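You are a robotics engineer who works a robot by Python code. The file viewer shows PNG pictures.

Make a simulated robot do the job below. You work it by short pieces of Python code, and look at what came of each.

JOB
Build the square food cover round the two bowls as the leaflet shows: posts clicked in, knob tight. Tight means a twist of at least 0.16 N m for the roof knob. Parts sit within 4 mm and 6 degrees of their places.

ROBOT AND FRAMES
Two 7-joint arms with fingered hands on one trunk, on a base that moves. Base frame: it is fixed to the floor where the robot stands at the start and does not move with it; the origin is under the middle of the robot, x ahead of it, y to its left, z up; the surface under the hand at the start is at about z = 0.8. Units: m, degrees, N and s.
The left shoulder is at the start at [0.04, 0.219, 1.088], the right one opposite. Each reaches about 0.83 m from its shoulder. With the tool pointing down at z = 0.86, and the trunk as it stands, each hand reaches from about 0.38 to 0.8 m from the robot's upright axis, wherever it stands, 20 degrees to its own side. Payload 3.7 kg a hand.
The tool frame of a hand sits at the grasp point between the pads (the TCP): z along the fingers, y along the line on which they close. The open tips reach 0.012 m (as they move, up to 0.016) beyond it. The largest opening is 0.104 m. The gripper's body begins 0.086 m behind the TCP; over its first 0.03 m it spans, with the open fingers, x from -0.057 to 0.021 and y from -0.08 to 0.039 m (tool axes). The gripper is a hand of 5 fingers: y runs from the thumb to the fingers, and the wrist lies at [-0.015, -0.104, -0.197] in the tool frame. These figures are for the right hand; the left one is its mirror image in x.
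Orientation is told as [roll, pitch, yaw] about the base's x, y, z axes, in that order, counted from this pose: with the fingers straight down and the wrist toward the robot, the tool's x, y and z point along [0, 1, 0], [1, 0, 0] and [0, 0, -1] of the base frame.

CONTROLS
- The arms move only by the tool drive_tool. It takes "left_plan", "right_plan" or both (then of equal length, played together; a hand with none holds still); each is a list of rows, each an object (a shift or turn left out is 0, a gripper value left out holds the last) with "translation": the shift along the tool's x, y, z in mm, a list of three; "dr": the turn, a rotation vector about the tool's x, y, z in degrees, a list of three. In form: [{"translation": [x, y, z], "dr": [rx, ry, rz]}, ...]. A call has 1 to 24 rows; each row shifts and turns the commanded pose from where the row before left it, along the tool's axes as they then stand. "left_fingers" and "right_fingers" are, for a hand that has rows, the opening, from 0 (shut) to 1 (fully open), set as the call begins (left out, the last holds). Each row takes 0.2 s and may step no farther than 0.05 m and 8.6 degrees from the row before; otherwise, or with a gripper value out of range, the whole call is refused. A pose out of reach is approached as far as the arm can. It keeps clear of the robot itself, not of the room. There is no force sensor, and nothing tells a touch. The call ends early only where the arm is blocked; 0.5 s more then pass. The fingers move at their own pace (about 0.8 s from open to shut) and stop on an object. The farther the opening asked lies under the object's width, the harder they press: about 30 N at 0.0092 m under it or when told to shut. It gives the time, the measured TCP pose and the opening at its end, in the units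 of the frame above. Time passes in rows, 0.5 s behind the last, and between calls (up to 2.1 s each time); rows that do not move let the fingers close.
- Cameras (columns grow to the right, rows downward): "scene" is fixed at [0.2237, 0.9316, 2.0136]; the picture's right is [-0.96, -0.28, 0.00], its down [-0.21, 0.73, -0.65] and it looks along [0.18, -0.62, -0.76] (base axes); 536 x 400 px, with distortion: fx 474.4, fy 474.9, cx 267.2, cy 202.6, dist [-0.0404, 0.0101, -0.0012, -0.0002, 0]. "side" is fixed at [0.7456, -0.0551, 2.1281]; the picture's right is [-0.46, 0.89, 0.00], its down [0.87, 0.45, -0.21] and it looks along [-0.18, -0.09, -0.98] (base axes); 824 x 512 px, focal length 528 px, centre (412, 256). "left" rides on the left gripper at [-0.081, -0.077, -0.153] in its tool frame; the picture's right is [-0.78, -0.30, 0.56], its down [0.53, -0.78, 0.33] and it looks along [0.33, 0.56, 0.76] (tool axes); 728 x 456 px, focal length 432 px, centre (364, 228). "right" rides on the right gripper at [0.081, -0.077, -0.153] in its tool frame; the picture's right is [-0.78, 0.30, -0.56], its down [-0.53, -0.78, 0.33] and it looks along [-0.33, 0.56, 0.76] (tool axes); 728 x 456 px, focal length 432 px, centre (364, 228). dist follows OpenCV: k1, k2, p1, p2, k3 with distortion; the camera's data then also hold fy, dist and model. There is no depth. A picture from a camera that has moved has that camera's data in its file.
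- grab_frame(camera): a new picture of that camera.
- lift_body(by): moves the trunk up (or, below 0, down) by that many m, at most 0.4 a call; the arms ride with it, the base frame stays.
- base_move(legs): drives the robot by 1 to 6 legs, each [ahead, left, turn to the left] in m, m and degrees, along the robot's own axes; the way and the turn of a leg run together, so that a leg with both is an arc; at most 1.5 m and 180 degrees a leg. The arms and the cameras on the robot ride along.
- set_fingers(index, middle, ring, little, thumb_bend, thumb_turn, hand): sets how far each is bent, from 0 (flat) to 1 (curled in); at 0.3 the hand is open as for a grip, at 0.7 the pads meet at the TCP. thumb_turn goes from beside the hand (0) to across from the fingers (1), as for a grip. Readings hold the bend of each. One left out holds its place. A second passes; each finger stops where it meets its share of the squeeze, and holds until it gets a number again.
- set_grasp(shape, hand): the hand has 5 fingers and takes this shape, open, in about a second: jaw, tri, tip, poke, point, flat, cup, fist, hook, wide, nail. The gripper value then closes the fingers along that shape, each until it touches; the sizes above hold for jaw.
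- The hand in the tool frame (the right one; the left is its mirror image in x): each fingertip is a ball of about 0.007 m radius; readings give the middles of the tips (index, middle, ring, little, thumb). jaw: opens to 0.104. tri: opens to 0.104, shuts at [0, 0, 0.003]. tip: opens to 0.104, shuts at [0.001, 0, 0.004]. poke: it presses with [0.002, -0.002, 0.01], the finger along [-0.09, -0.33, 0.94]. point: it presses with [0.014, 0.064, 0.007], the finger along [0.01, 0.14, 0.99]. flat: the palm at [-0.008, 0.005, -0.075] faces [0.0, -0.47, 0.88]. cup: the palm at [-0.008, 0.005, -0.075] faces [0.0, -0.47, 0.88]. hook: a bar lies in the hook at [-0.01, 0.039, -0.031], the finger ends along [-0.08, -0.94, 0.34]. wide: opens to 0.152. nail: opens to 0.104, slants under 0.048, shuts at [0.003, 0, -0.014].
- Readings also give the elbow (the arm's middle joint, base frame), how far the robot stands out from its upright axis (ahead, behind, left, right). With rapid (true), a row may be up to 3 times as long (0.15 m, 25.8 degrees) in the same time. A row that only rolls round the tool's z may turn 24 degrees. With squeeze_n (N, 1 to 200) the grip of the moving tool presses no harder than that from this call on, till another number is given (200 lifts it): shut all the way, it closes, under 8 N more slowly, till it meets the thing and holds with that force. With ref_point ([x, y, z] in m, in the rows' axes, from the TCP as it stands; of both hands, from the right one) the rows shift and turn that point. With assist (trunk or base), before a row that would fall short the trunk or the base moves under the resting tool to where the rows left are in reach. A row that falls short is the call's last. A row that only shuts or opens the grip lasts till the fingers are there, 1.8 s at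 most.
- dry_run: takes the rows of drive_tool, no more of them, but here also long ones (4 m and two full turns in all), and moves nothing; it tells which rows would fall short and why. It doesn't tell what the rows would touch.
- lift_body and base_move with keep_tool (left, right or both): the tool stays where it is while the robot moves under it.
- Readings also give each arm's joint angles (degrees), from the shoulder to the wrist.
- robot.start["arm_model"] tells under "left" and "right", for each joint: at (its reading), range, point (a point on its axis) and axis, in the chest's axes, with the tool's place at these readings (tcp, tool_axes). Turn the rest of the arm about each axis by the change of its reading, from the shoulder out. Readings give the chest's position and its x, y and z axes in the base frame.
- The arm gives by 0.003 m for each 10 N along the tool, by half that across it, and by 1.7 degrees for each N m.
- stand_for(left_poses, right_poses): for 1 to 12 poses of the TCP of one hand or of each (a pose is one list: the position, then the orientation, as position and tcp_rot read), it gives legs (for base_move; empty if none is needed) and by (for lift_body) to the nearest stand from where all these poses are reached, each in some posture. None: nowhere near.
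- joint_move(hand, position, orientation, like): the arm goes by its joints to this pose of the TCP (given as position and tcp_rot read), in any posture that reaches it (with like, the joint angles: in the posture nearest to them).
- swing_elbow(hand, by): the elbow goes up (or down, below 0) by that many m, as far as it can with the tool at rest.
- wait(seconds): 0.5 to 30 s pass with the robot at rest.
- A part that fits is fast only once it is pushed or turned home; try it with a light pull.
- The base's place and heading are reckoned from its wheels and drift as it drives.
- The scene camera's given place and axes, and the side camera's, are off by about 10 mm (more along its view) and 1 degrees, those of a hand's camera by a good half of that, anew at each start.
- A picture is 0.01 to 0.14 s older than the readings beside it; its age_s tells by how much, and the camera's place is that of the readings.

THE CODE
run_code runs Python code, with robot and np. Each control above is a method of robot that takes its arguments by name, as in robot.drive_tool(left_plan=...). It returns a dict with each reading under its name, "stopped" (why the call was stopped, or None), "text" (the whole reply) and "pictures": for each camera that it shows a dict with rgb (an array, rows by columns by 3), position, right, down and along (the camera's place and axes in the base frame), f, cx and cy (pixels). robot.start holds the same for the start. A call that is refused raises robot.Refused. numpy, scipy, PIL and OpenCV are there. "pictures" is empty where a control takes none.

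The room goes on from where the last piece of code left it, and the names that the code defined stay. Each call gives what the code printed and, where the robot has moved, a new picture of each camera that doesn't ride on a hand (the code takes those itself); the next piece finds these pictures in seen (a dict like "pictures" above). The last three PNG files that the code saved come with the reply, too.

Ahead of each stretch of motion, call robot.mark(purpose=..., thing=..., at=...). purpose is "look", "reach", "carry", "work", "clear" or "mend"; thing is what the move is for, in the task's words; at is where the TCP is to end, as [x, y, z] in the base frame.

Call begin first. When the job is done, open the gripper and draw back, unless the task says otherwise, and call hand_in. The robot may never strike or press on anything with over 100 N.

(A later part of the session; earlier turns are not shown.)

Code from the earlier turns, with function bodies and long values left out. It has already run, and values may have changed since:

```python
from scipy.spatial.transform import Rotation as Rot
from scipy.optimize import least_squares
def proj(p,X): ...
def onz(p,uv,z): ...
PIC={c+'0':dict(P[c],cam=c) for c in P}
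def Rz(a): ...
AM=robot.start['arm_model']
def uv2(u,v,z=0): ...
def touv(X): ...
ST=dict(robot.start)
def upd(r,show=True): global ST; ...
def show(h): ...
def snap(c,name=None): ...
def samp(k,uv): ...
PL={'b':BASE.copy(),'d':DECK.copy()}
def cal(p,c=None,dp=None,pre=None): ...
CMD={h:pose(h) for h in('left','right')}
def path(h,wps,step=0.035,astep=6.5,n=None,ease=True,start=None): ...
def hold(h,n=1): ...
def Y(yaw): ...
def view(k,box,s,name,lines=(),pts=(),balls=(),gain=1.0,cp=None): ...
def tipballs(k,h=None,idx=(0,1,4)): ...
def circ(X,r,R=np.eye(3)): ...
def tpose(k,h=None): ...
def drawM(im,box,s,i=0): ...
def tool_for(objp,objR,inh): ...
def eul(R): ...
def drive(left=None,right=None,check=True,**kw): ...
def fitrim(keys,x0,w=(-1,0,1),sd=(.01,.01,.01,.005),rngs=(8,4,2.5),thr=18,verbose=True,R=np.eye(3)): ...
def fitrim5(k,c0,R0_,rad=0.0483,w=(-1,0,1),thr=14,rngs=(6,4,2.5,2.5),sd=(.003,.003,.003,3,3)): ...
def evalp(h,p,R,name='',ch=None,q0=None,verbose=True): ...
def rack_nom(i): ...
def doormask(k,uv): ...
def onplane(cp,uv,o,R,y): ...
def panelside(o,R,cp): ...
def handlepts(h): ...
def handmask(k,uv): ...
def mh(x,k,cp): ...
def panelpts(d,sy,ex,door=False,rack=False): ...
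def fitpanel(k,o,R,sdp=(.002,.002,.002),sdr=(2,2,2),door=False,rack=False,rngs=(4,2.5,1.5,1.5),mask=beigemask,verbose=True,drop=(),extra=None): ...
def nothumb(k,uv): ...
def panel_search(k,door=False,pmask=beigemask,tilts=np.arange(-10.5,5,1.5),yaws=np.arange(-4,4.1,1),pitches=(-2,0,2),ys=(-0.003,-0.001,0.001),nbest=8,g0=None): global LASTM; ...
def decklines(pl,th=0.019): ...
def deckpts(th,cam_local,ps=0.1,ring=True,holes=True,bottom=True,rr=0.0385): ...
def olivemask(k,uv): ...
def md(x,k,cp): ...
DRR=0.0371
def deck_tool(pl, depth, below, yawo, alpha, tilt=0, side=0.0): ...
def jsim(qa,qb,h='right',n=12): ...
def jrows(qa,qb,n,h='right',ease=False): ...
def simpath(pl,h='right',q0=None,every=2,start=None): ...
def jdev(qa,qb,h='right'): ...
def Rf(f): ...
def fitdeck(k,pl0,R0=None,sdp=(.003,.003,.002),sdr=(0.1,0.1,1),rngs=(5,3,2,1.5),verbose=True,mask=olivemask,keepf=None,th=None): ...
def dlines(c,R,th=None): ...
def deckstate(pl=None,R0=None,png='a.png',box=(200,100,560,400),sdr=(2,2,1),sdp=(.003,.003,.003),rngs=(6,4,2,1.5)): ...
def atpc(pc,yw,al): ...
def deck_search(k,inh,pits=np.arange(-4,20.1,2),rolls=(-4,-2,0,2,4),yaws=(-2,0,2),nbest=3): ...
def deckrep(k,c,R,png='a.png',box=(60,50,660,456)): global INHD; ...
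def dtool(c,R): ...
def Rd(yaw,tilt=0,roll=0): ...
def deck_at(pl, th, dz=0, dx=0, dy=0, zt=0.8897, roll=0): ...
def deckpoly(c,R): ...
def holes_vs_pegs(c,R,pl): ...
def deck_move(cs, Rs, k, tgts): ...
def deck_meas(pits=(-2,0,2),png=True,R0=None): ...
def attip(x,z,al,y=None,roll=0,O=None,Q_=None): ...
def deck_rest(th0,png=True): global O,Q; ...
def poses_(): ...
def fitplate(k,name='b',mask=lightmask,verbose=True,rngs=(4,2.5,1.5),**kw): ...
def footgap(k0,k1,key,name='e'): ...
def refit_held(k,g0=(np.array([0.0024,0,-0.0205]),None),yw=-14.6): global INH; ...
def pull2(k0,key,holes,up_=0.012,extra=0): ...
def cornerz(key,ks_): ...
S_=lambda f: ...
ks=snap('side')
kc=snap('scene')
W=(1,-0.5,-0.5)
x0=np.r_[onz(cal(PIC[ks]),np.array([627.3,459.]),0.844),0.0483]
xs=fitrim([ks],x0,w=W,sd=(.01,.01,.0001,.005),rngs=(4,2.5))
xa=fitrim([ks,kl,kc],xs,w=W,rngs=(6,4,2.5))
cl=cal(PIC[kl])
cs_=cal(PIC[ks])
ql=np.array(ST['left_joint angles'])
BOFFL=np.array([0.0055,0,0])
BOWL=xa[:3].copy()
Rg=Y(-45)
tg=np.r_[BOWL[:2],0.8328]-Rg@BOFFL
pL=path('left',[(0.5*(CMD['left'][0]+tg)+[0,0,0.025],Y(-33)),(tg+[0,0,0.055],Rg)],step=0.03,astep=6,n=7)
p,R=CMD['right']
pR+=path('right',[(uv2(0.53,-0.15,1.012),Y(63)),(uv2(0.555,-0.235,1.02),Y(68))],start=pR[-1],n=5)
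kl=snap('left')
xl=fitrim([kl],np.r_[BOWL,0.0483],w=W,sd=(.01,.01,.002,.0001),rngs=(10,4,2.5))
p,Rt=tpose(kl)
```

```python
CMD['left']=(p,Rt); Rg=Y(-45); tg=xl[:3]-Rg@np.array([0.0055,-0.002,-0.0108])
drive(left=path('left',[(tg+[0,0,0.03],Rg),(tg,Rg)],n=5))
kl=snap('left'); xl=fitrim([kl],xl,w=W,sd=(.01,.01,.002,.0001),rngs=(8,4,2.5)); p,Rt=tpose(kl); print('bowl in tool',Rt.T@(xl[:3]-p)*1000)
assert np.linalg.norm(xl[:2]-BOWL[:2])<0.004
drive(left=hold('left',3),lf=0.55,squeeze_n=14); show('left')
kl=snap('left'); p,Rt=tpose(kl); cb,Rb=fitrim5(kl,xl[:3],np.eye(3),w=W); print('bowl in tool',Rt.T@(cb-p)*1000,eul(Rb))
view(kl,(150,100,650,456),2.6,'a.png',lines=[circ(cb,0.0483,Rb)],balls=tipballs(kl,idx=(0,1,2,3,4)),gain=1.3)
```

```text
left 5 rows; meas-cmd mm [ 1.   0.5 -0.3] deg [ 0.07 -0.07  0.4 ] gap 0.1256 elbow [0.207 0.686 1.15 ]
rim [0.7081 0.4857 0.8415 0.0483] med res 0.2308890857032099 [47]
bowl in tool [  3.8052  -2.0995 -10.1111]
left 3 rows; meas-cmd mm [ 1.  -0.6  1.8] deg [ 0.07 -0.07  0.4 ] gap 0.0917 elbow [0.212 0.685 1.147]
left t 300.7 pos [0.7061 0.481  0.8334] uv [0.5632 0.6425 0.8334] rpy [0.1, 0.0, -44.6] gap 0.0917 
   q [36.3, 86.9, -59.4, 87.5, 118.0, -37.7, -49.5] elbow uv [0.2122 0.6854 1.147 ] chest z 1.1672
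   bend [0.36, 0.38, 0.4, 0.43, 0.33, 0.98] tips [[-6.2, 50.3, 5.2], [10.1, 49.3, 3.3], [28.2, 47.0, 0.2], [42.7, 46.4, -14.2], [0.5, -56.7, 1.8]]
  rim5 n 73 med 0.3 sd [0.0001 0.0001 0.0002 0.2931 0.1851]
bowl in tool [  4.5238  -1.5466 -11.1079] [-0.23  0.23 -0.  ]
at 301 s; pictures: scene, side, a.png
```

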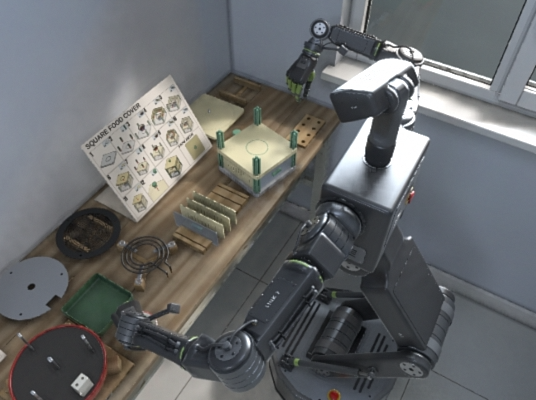

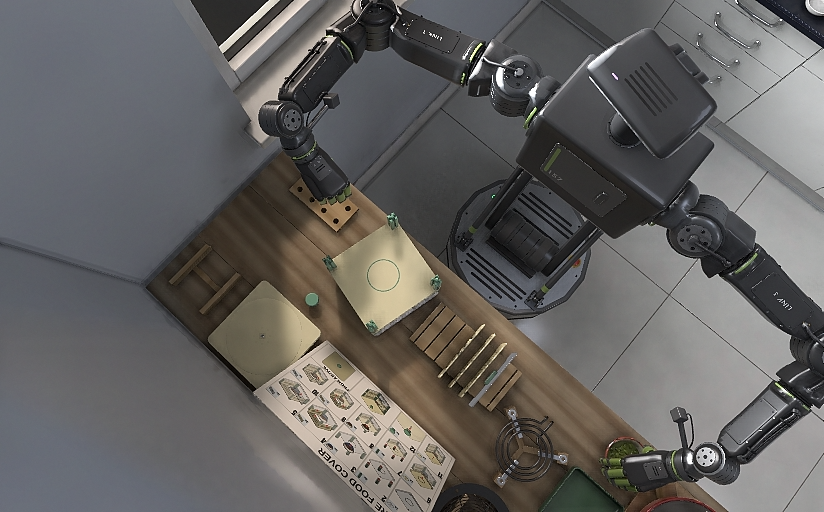

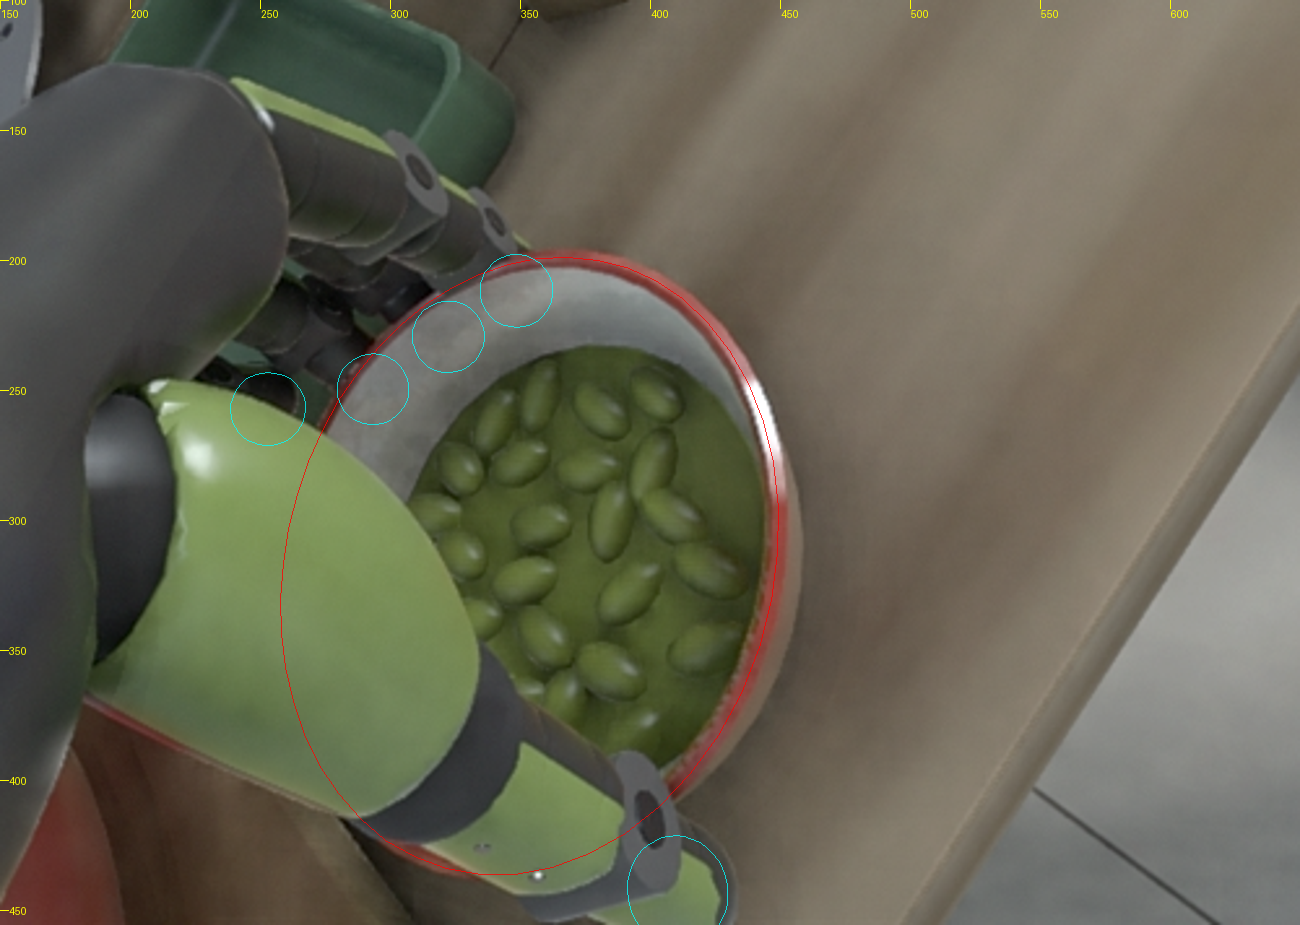

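```python
ks=snap('side'); cs,Rs,sc=fitdeck(ks,PL['e'],sdp=(.003,.003,.0001),sdr=(.01,.01,1),rngs=(2,1.5),mask=None,keepf=lambda A,tag,U:tag!='hole'); PL['e']=np.r_[cs,eul(Rs)[2]]; print(PL['e'])
x2=fitplate(ks,'c',sd=(.005,.005,.0001,1.5),rngs=(2,1.5),mask=None); print(x2)
INB=(Rt.T@(cb-p),Rt.T@Rb); CMD['left']=(p,Rt)
fin=tool_for(np.r_[PL['e'][:2],PL['e'][2]+0.0397],Rz(-13),INB); robot.mark(purpose='carry',thing='red bowl',at=list(fin[0]))
drive(left=[(p+[0,0,z],Rt) for z in (0.005,0.015,0.027)])
kl=snap('left'); p,Rt=tpose(kl); cb,Rb=fitrim5(kl,p+Rt@INB[0],Rt@INB[1],w=W); print('bowl in tool',Rt.T@(cb-p)*1000,eul(Rb)); show('left')
view(kl,(150,100,650,456),2.6,'a.png',lines=[circ(cb,0.0483,Rb)],gain=1.3)
```

```text
fit: n 198 used 197 inl 175 medres px 0.11
  deck d [-0.7 -0.  -0. ] [-0.    0.   -0.01] sd [0.1 0.1 0.1] [0.01 0.01 0.1 ] score 172
[  0.5875  -0.2053   0.9058 -28.87  ]
  fit: n 224 used 141 inl 106 medres px 0.2
  plate [ 2.  -0.9  0. ] -28.92
[  0.5907  -0.2048   0.82   -28.9227]
left 3 rows; meas-cmd mm [-3.8 -1.  -1.6] deg [-0.52 -0.04  0.03] gap 0.091 elbow [0.199 0.687 1.16 ]
  rim5 n 76 med 0.282 sd [0.0002 0.0001 0.0003 0.2787 0.1949]
bowl in tool [  4.2306  -0.9478 -10.5725] [-2.1   0.14 -0.02]
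left t 301.7 pos [0.7034 0.4796 0.8585] uv [0.5609 0.6404 0.8585] rpy [-0.2, -0.2, -44.6] gap 0.091 
   q [37.3, 89.4, -57.8, 89.9, 118.1, -39.8, -47.5] elbow uv [0.1993 0.6872 1.1601] chest z 1.1672
   bend [0.37, 0.37, 0.4, 0.43, 0.32, 0.98] tips [[-7.4, 50.2, 3.5], [10.8, 51.0, 4.4], [26.6, 47.3, 0.5], [43.8, 45.2, -12.9], [0.5, -56.7, 1.8]]
at 302 s; pictures: scene, side, a.png
```

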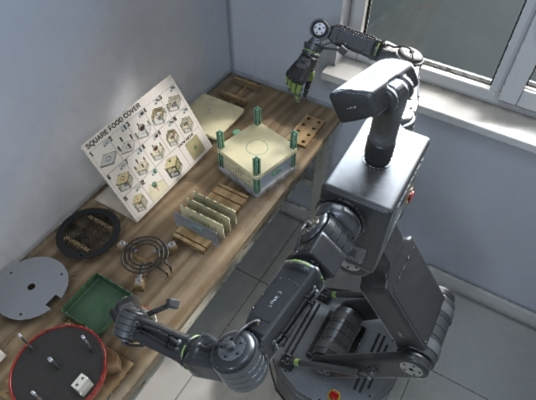

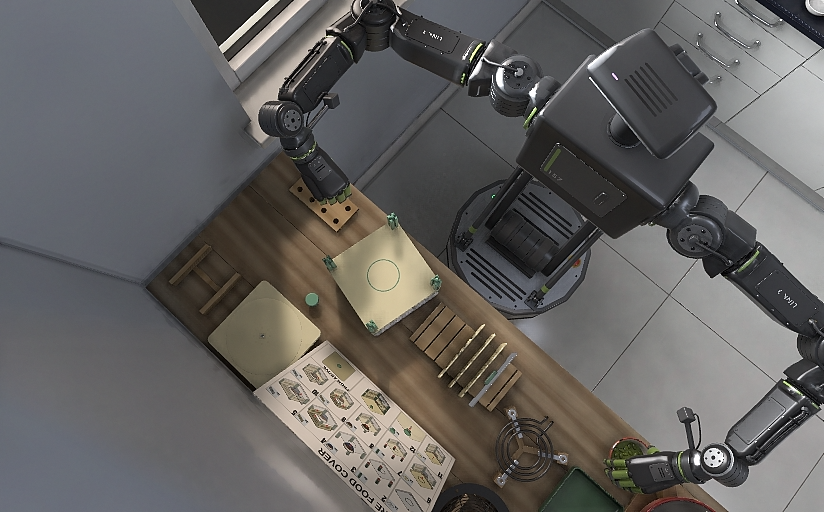

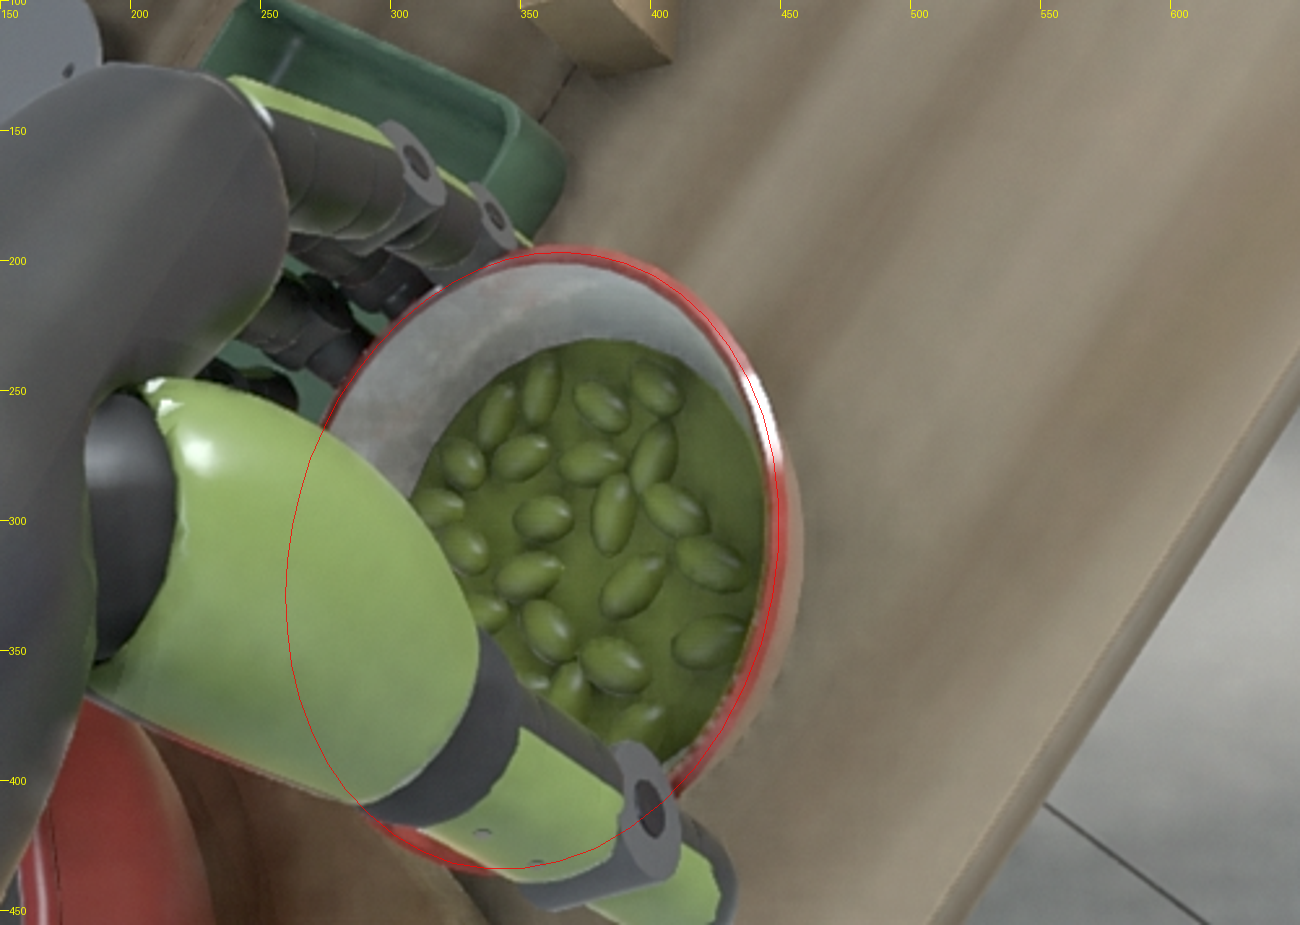

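```python
INB=(Rt.T@(cb-p),Rt.T@Rb); CMD['left']=(p,Rt); ce=PL['e'][:2]; zr=PL['e'][2]+0.0397
B=lambda pos,yaw:tool_for(np.array(pos),Rz(yaw),INB)
wp=[B(uv2(0.568,0.61,0.925),0),B(uv2(0.595,0.44,1.0),-4),B(uv2(0.617,0.19,1.045),-10),B(uv2(0.621,0.01,1.046),-13),B(np.r_[ce,1.025]+uv2(0,0.006,0),-13),B(np.r_[ce,zr+0.022],-13)]
pl=path('left',wp,n=24); print(max(np.linalg.norm(a[0]-b[0]) for a,b in zip(pl,pl[1:]))); simpath(pl,h='left',every=3)
drive(left=pl); show('left')
def bowl_meas(png='a.png'):
    global INB
    kl=snap('left'); p,Rt=tpose(kl); cb,Rb=fitrim5(kl,p+Rt@INB[0],Rt@INB[1],w=W); print('bowl in tool',(Rt.T@(cb-p)*1000).round(1),eul(Rb)); INB=(Rt.T@(cb-p),Rt.T@Rb); CMD['left']=(p,Rt)
    c,R,sc=fitdeck(kl,PL['e'],sdp=(.003,.003,.002),sdr=(.2,.2,.5),rngs=(8,4,2,1.5),keepf=lambda A,tag,U:(tag!='hole')&(tag!='ring'))
    print('bowl foot - deck centre (hand cam)',((cb+Rb@[0,0,-0.0397]-c)*1000).round(1))
    box=(0,0,728,456); im=view(kl,box,1.8,None,lines=[circ(cb,0.0483,Rb),circ(c,DRR)]+dlines(c,R)[:1],gain=1.2); drawM(im,box,1.8).save(png)
    ks=snap('side'); xs=fitrim([ks],np.r_[cb,0.0483],w=W,sd=(.005,.005,.0001,.0001),rngs=(3,2)); print('side cam',((xs[:3]+Rb@[0,0,-0.0397]-PL['e'][:3])*1000).round(1))
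    view(ks,(315,205,455,345),7,'b.png',lines=[circ(xs[:3],xs[3])])
    return cb,Rb,c,xs
cb,Rb,c,xs=bowl_meas()
```

```text
0.041000017965220945
0 e 0.0 [ 39  90 -56  94 113 -42 -41] tcp [0.562 0.632 0.877] minz 0.867 cam [0.455 0.6   1.03 ] wrist [0.48 0.7  1.07] elbow [0.2  0.69 1.16]
3 e 0.0 [ 46  88 -49 107  96 -53 -17] tcp [0.574 0.559 0.945] minz 0.934 cam [0.467 0.526 1.098] wrist [0.49 0.62 1.14] elbow [0.21 0.69 1.16]
6 e 0.0 [ 56  74 -47 115  83 -67   3] tcp [0.591 0.456 0.984] minz 0.973 cam [0.482 0.427 1.136] wrist [0.51 0.52 1.18] elbow [0.27 0.68 1.12]
9 e 0.0 [ 65  57 -51 118  74 -78  17] tcp [0.603 0.354 1.01 ] minz 0.999 cam [0.493 0.329 1.163] wrist [0.53 0.42 1.21] elbow [0.36 0.63 1.1 ]
12 e 0.0 [ 73  39 -56 114  68 -85  28] tcp [0.611 0.249 1.03 ] minz 1.019 cam [0.501 0.229 1.183] wrist [0.54 0.32 1.23] elbow [0.43 0.56 1.1 ]
15 e 0.0 [ 77  21 -62 105  62 -87  34] tcp [0.617 0.143 1.035] minz 1.024 cam [0.506 0.127 1.187] wrist [0.55 0.22 1.23] elbow [0.48 0.47 1.11]
18 e 0.0 [ 81   4 -67  91  57 -85  36] tcp [0.619 0.036 1.035] minz 1.024 cam [0.507 0.023 1.188] wrist [0.55 0.11 1.23] elbow [0.5  0.38 1.12]
21 e 0.0 [ 81 -10 -72  75  53 -78  37] tcp [ 0.618 -0.052  1.002] minz 0.992 cam [ 0.506 -0.063  1.155] wrist [0.55 0.02 1.2 ] elbow [0.49 0.3  1.13]
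23 e 0.0 [ 77 -10 -77  74  51 -73  38] tcp [ 0.618 -0.055  0.957] minz 0.946 cam [ 0.506 -0.066  1.109] wrist [0.55 0.02 1.16] elbow [0.49 0.3  1.11]
left 24 rows; meas-cmd mm [-0.5  1.7 -0.3] deg [ 0.07  0.1  -0.39] gap 0.0883 elbow [0.495 0.316 1.154]
left t 307.6 pos [ 0.584  -0.2063  0.9565] uv [ 0.6171 -0.0535  0.9565] rpy [1.3, 1.3, -58.0] gap 0.0883 
   q [86.3, -6.9, -88.9, 77.3, 60.3, -64.7, 45.4] elbow uv [0.495  0.3164 1.154 ] chest z 1.1745
   bend [0.38, 0.38, 0.4, 0.43, 0.34, 0.98] tips [[-6.5, 49.4, 4.1], [10.5, 49.1, 4.0], [28.3, 46.4, 0.0], [43.8, 45.2, -12.9], [0.3, -55.7, 2.6]]
  rim5 n 64 med 0.198 sd [0.0003 0.0002 0.0005 0.3266 0.2163]
bowl in tool [  4.1  -2.2 -12.7] [  0.19   2.29 -13.38]
  fit: n 93 used 45 inl 40 medres px 0.08
  deck d [-0.3  0.3  0.5] [-0.29 -0.06  0.2 ] sd [0.13 0.1  0.2 ] [0.11 0.19 0.07] score 37
bowl foot - deck centre (hand cam) [-0.8  2.1 21.6]
rim [ 0.5851 -0.205   0.9676  0.0525] med res 0.3367012860855759 [41]
side cam [-3.9  0.8 22.1]
at 308 s; pictures: scene, side, a.png, b.png
```

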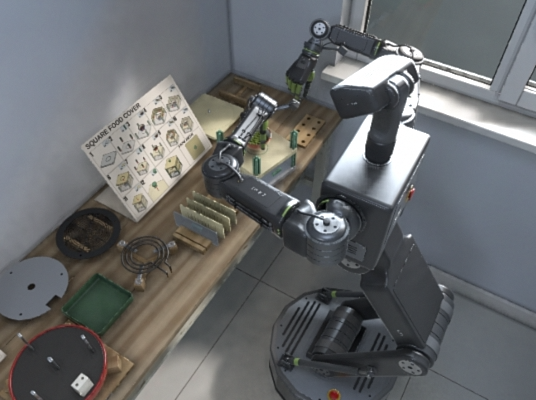

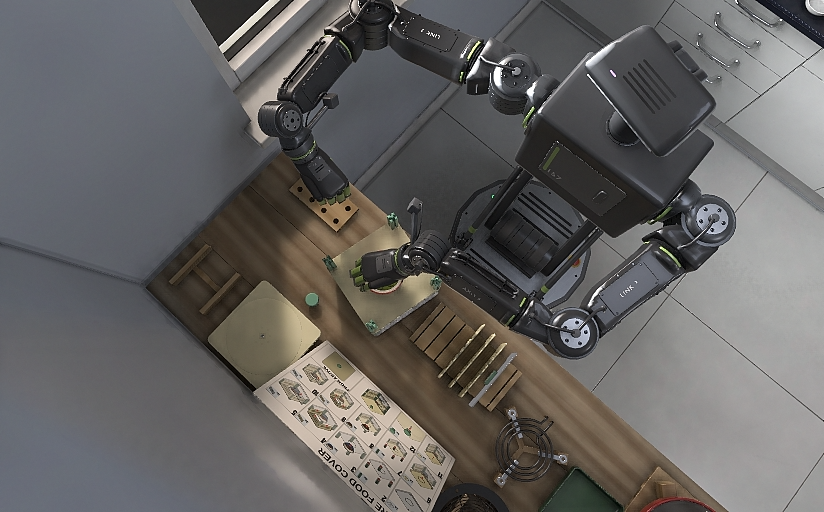

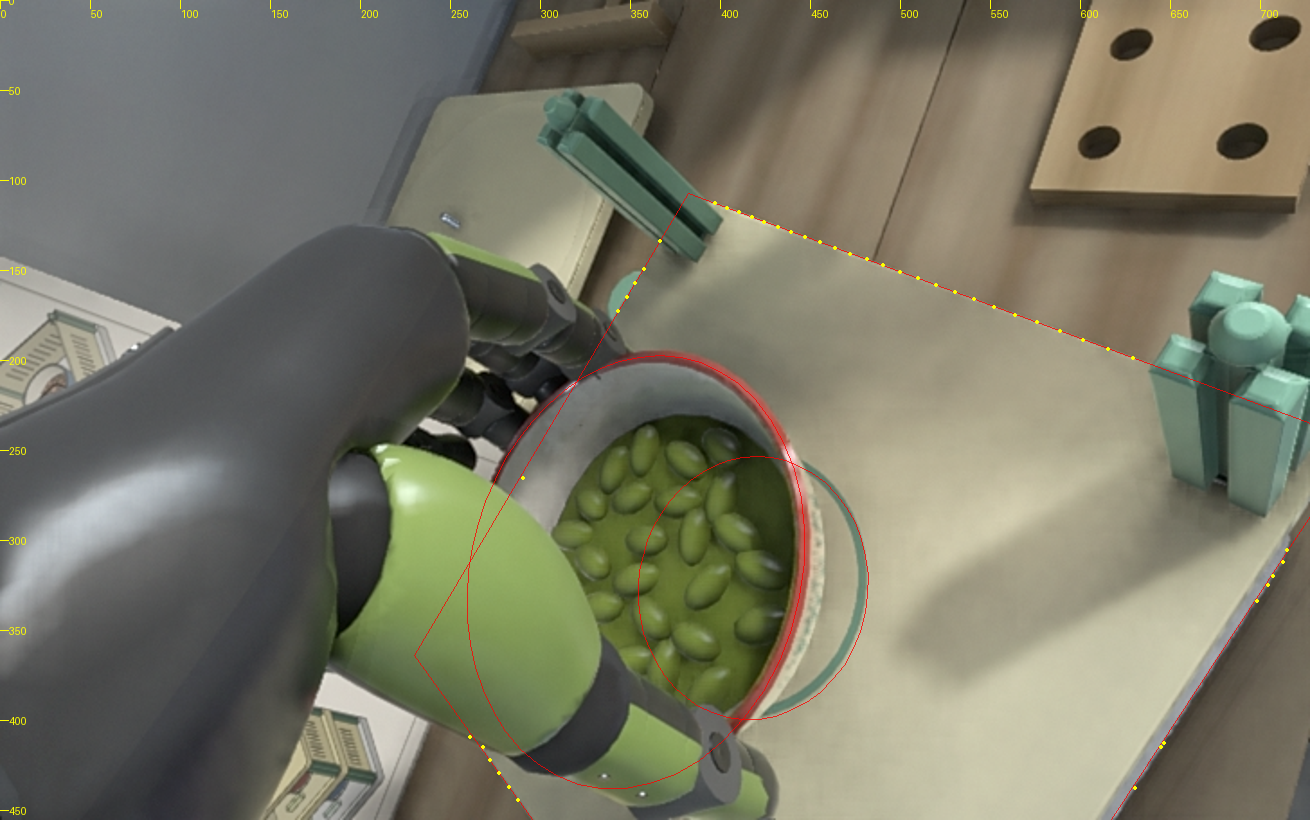

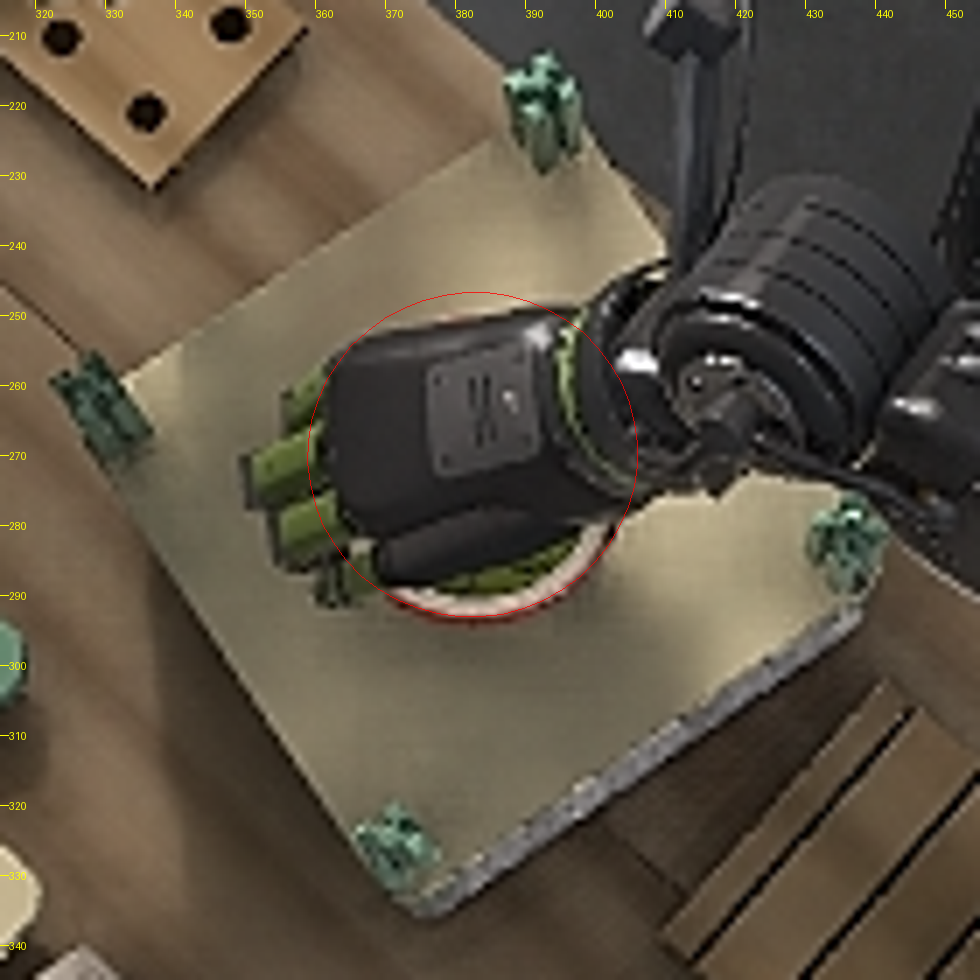

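```python
def side_arc(ks,c0,amin=15,amax=125):
    cp=cal(PIC[ks]); a=np.radians(np.linspace(0,360,120,endpoint=False)); E=np.c_[np.cos(a),np.sin(a),0*a]*0.0484; x=np.zeros(2)
    for rg in (3,2):
        U=proj(cp,c0+np.r_[x,0]+E); d0=U-proj(cp,c0); an=np.degrees(np.arctan2(d0[:,1],d0[:,0])); T=np.roll(U,-1,0)-np.roll(U,1,0); N=np.c_[T[:,1],-T[:,0]]; N/=np.linalg.norm(N,axis=1)[:,None]
        t=np.arange(-rg,rg+.01,0.25); V=samp(ks,U[:,None]+t[None,:,None]*N[:,None])@np.array([1,-1,0.]); m=np.clip(V-(0.5*V.max(1)+0.5*np.median(V,1))[:,None],0,None)+1e-9; d=(m*t).sum(1)/m.sum(1)
        ok=(V.max(1)>22)&(an>amin)&(an<amax); M=U+d[:,None]*N
        s=least_squares(lambda x:((proj(cp,c0+np.r_[x,0]+E)-M)*N).sum(1)[ok],x,loss='soft_l1',x_scale=0.001); x=s.x
    print('  side arc n',ok.sum(),'rim - deck centre',((c0[:2]+x-PL['e'][:2])*1000).round(1)); return c0+np.r_[x,0]
side_arc(snap('side'),cb); print('hand: rim - centre',((cb-c)*1000).round(1))
Rl=Rot.from_rotvec(0.5*Rot.from_matrix(Rz(-13)@Rb.T).as_rotvec()).as_matrix()@Rb
drive(left=path('left',[tool_for(c+[0,0,0.0397+0.005],Rl,INB)],n=3))
cb,Rb,c,xs=bowl_meas(); side_arc(snap('side'),cb); print('hand: rim - centre',((cb-c)*1000).round(1))
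```

```text
side arc n 30 rim - deck centre [1.8 2.5]
hand: rim - centre [ 0.7  1.6 61.3]
left 3 rows; meas-cmd mm [-2.6  1.3  1.2] deg [ 0.02 -0.48  0.09] gap 0.0883 elbow [0.494 0.315 1.142]
  rim5 n 64 med 0.156 sd [0.0005 0.0003 0.001  0.457  0.3123]
bowl in tool [  4.4  -1.5 -11.5] [ -0.22   0.48 -13.01]
  fit: n 94 used 65 inl 64 medres px 0.06
  deck d [0.  0.1 0.6] [0.12 0.1  0.1 ] sd [0.06 0.1  0.17] [0.1  0.14 0.05] score 55
bowl foot - deck centre (hand cam) [-2.3  1.2  4.7]
rim [ 0.5836 -0.2079  0.9508  0.0528] med res 0.2188851169217153 [39]
side cam [-4.3 -2.7  5.3]
  side arc n 34 rim - deck centre [-0.   1.1]
hand: rim - centre [-2.   1.2 44.4]
at 309 s; pictures: scene, side, a.png, b.png
```

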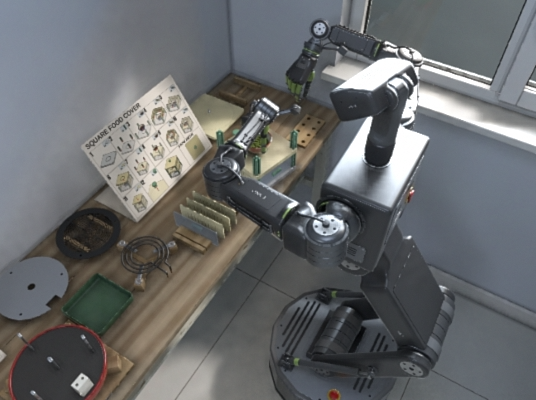

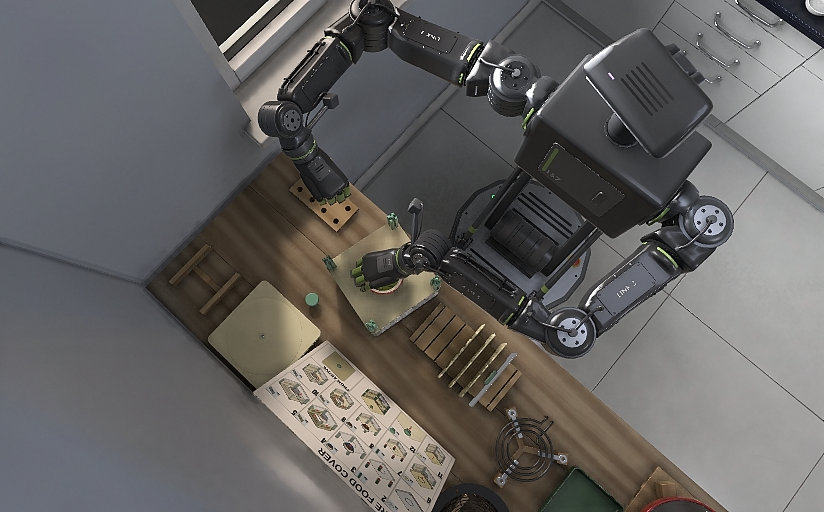

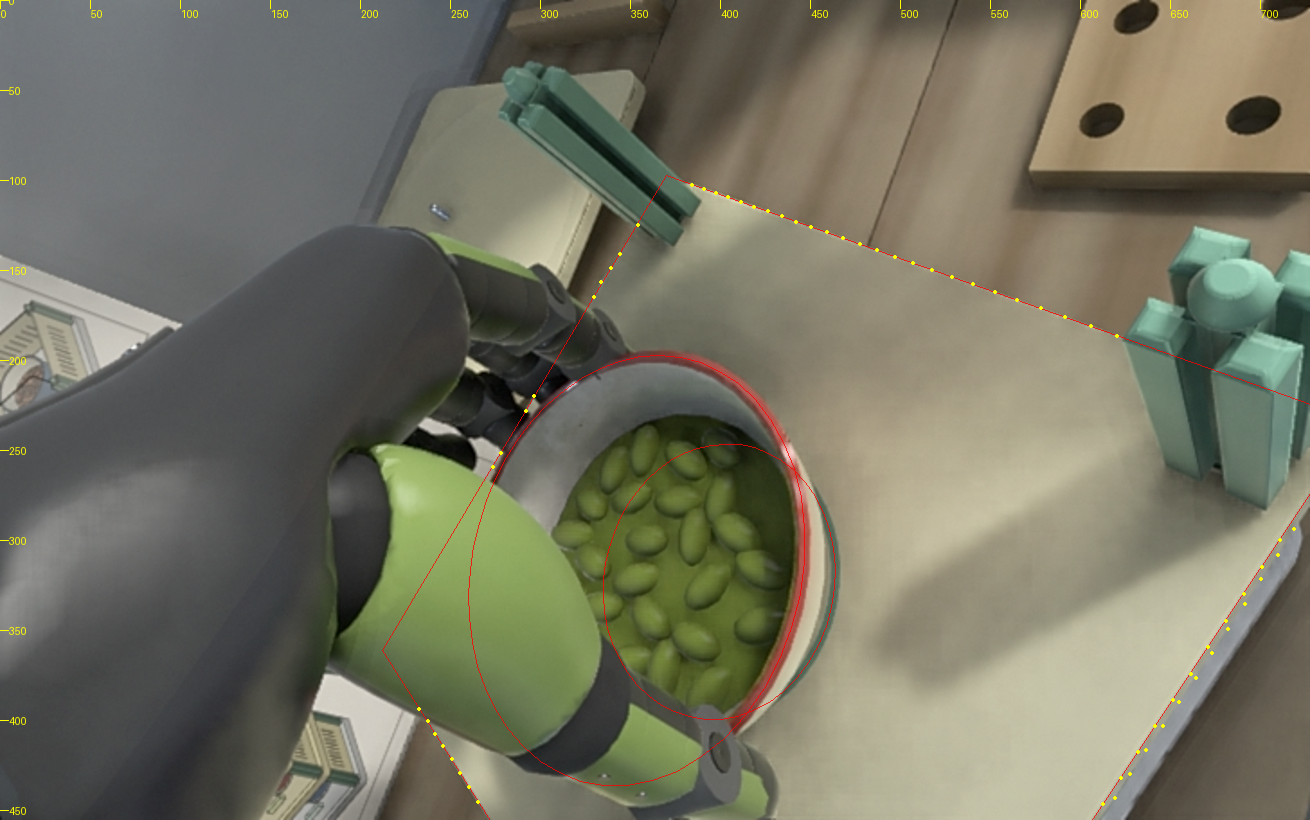

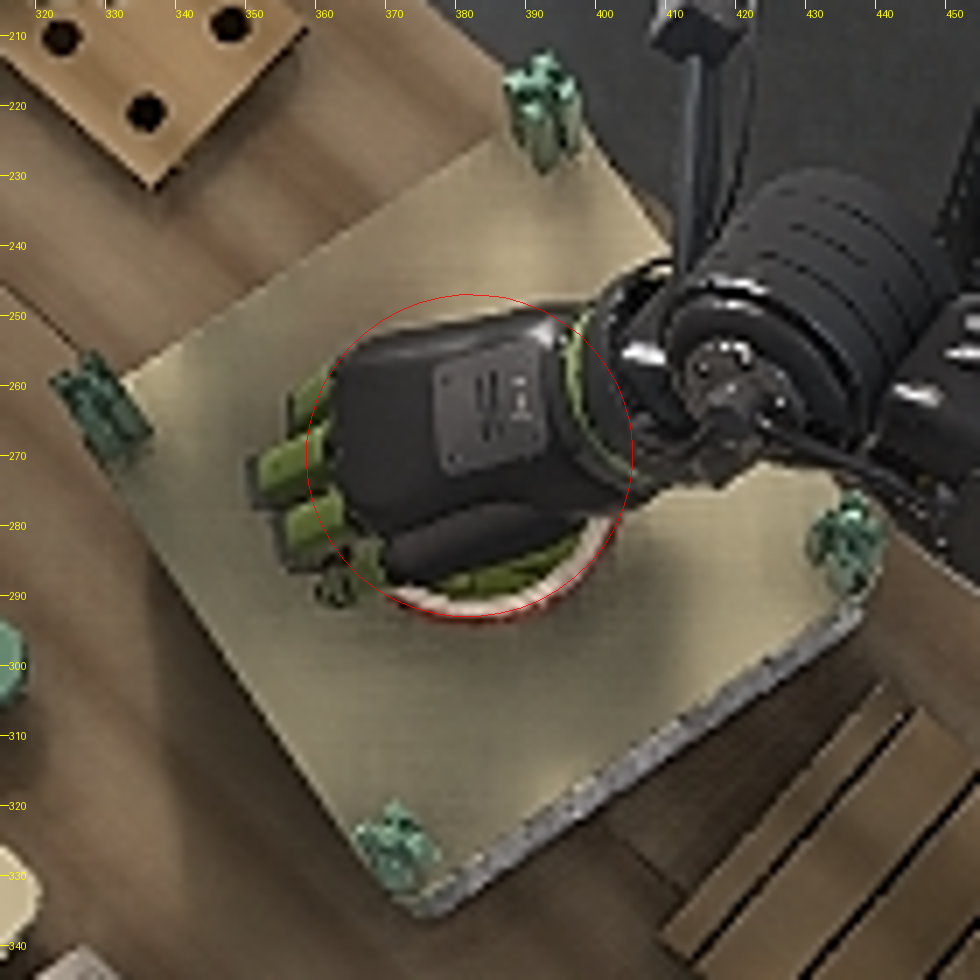

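```python
p,Rt=CMD['left']; d=np.array([0.0013,-0.001,0])
drive(left=[(p+d-[0,0,0.001],Rt),(p+d-[0,0,0.004],Rt),(p+d-[0,0,0.0062],Rt)])
cb,Rb,c,xs=bowl_meas(); side_arc(snap('side'),cb); print('hand: rim - centre',((cb-c)*1000).round(1))
```

```text
left 3 rows; meas-cmd mm [-0.2 -0.5  5.2] deg [ 0.01 -0.22 -0.09] gap 0.0885 elbow [0.497 0.312 1.144]
  rim5 n 64 med 0.192 sd [0.0005 0.0003 0.001  0.4548 0.3136]
bowl in tool [  4.6  -1.5 -12. ] [  0.71   0.37 -13.1 ]
  fit: n 90 used 58 inl 58 medres px 0.06
  deck d [0.5 0.1 1.6] [0.19 0.09 0.12] sd [0.07 0.1  0.18] [0.1  0.14 0.05] score 51
bowl foot - deck centre (hand cam) [-1.1 -0.1  2.9]
rim [ 0.5845 -0.2095  0.95    0.0527] med res 0.25690111277703004 [39]
side cam [-3.1 -3.7  4.5]
  side arc n 30 rim - deck centre [ 1.  -0.7]
hand: rim - centre [-0.9 -0.6 42.6]
at 310 s; pictures: scene, side, a.png, b.png
```

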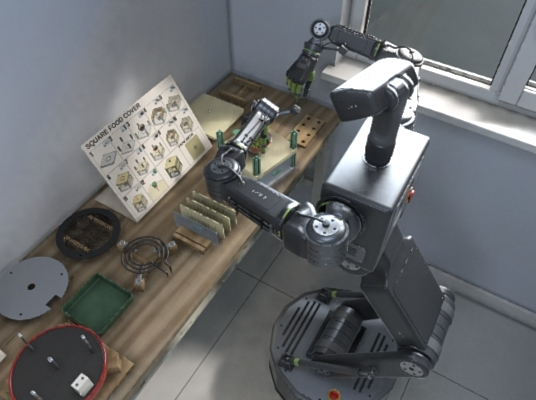

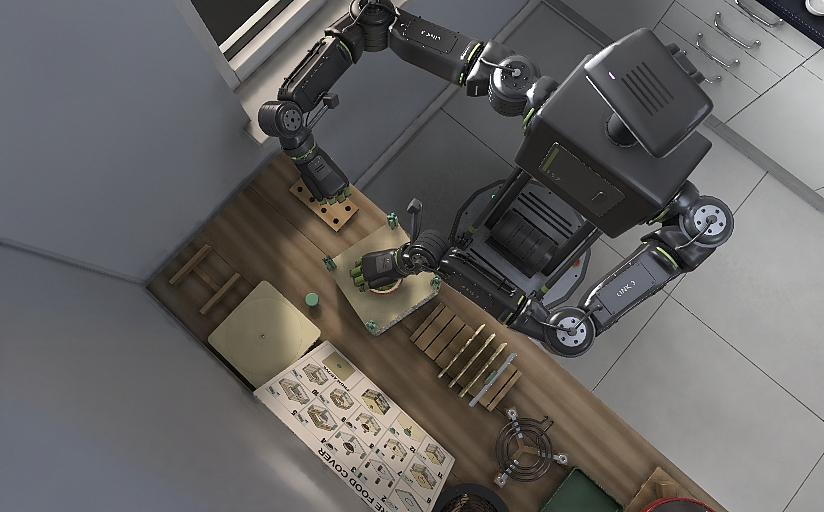

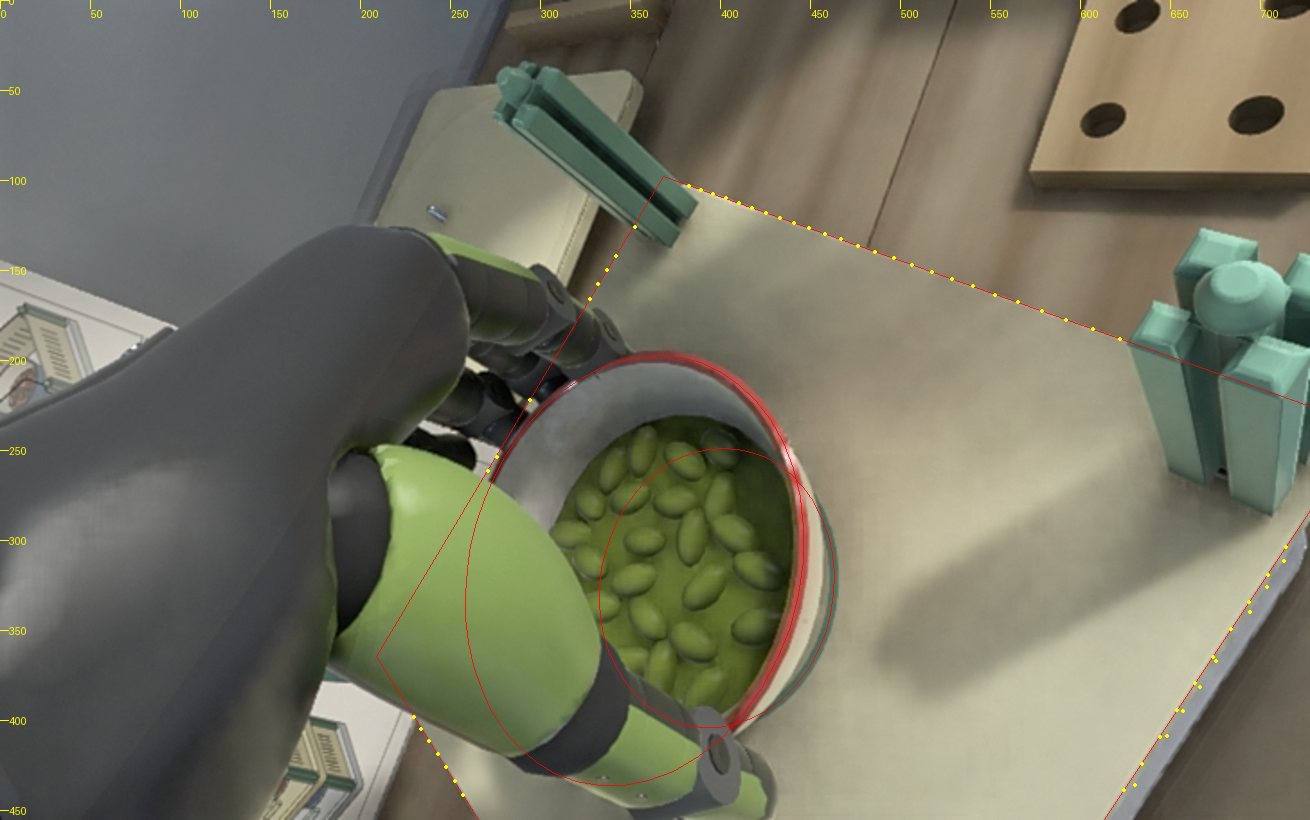

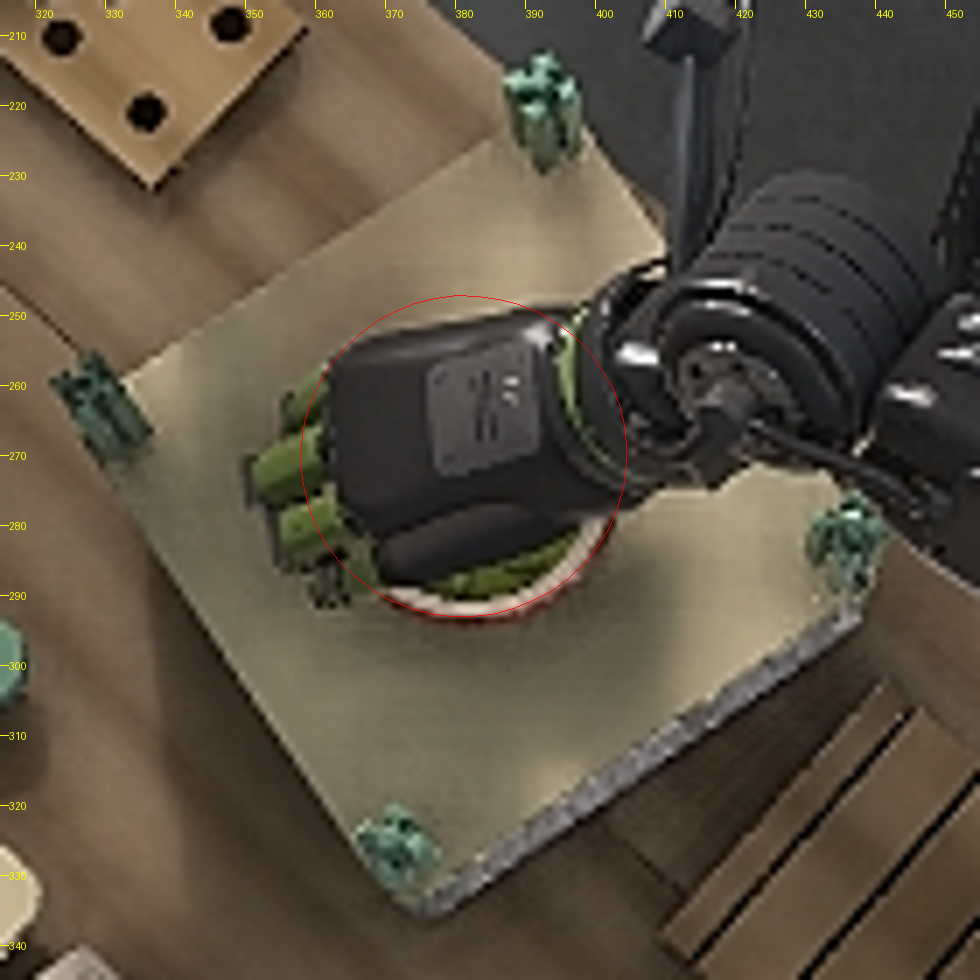

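```python
p,Rt=CMD['left']; pc0=p-[0,0,0.0045]
robot.mark(purpose='clear',thing='red bowl',at=list(uv2(0.56,0.56,1.04)))
drive(left=[(p+[0,0,0.002],Rt),(p+[0,0,0.003],Rt),(p+[0,0,0.003],Rt)],lf=0.80)
p,Rt=CMD['left']; print(np.array(ST['left_fingertips'])*1000)
drive(left=path('left',[(np.r_[p[:2],1.012],Rt)],n=4))
kl=snap('left'); x=fitrim([kl],np.r_[cb,0.0483],w=W,sd=(.005,.005,.003,.0001),rngs=(8,4,2.5))
c,R,sc=fitdeck(kl,PL['e'],sdp=(.003,.003,.002),sdr=(.2,.2,.5),rngs=(8,4,2,1.5),keepf=lambda A,tag,U:(tag!='hole')&(tag!='ring')); print('rim - centre',(x[:3]-c)*1000)
box=(0,0,728,456); im=view(kl,box,1.8,'a.png',lines=[circ(x[:3],0.0483),circ(c,DRR)]+dlines(c,R)[:1],gain=1.2)
```

```text
left 3 rows; meas-cmd mm [-1.1  1.4 -4.8] deg [ 0.13 -0.07  0.2 ] gap 0.1287 elbow [0.499 0.314 1.142]
[[ -5.6  68.8  -2.6]
 [ 11.2  69.   -0.8]
 [ 28.   68.5  -5.1]
 [ 43.6  63.8 -24.2]
 [ -1.2 -70.3  -4.7]]
left 4 rows; meas-cmd mm [-0.2  1.9 -3.5] deg [0.08 0.02 0.2 ] gap 0.1217 elbow [0.498 0.315 1.189]
rim [ 0.5883 -0.2068  0.9463  0.0483] med res 0.2734283901118828 [78]
  fit: n 97 used 48 inl 48 medres px 0.08
  deck d [ 0.2 -0.   0.1] [ 0.29 -0.07  0.04] sd [1.1  1.04 1.74] [0.13 0.2  0.07] score 46
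rim - centre [ 0.5172 -1.4586 40.4466]
at 312 s; pictures: scene, side, a.png
```

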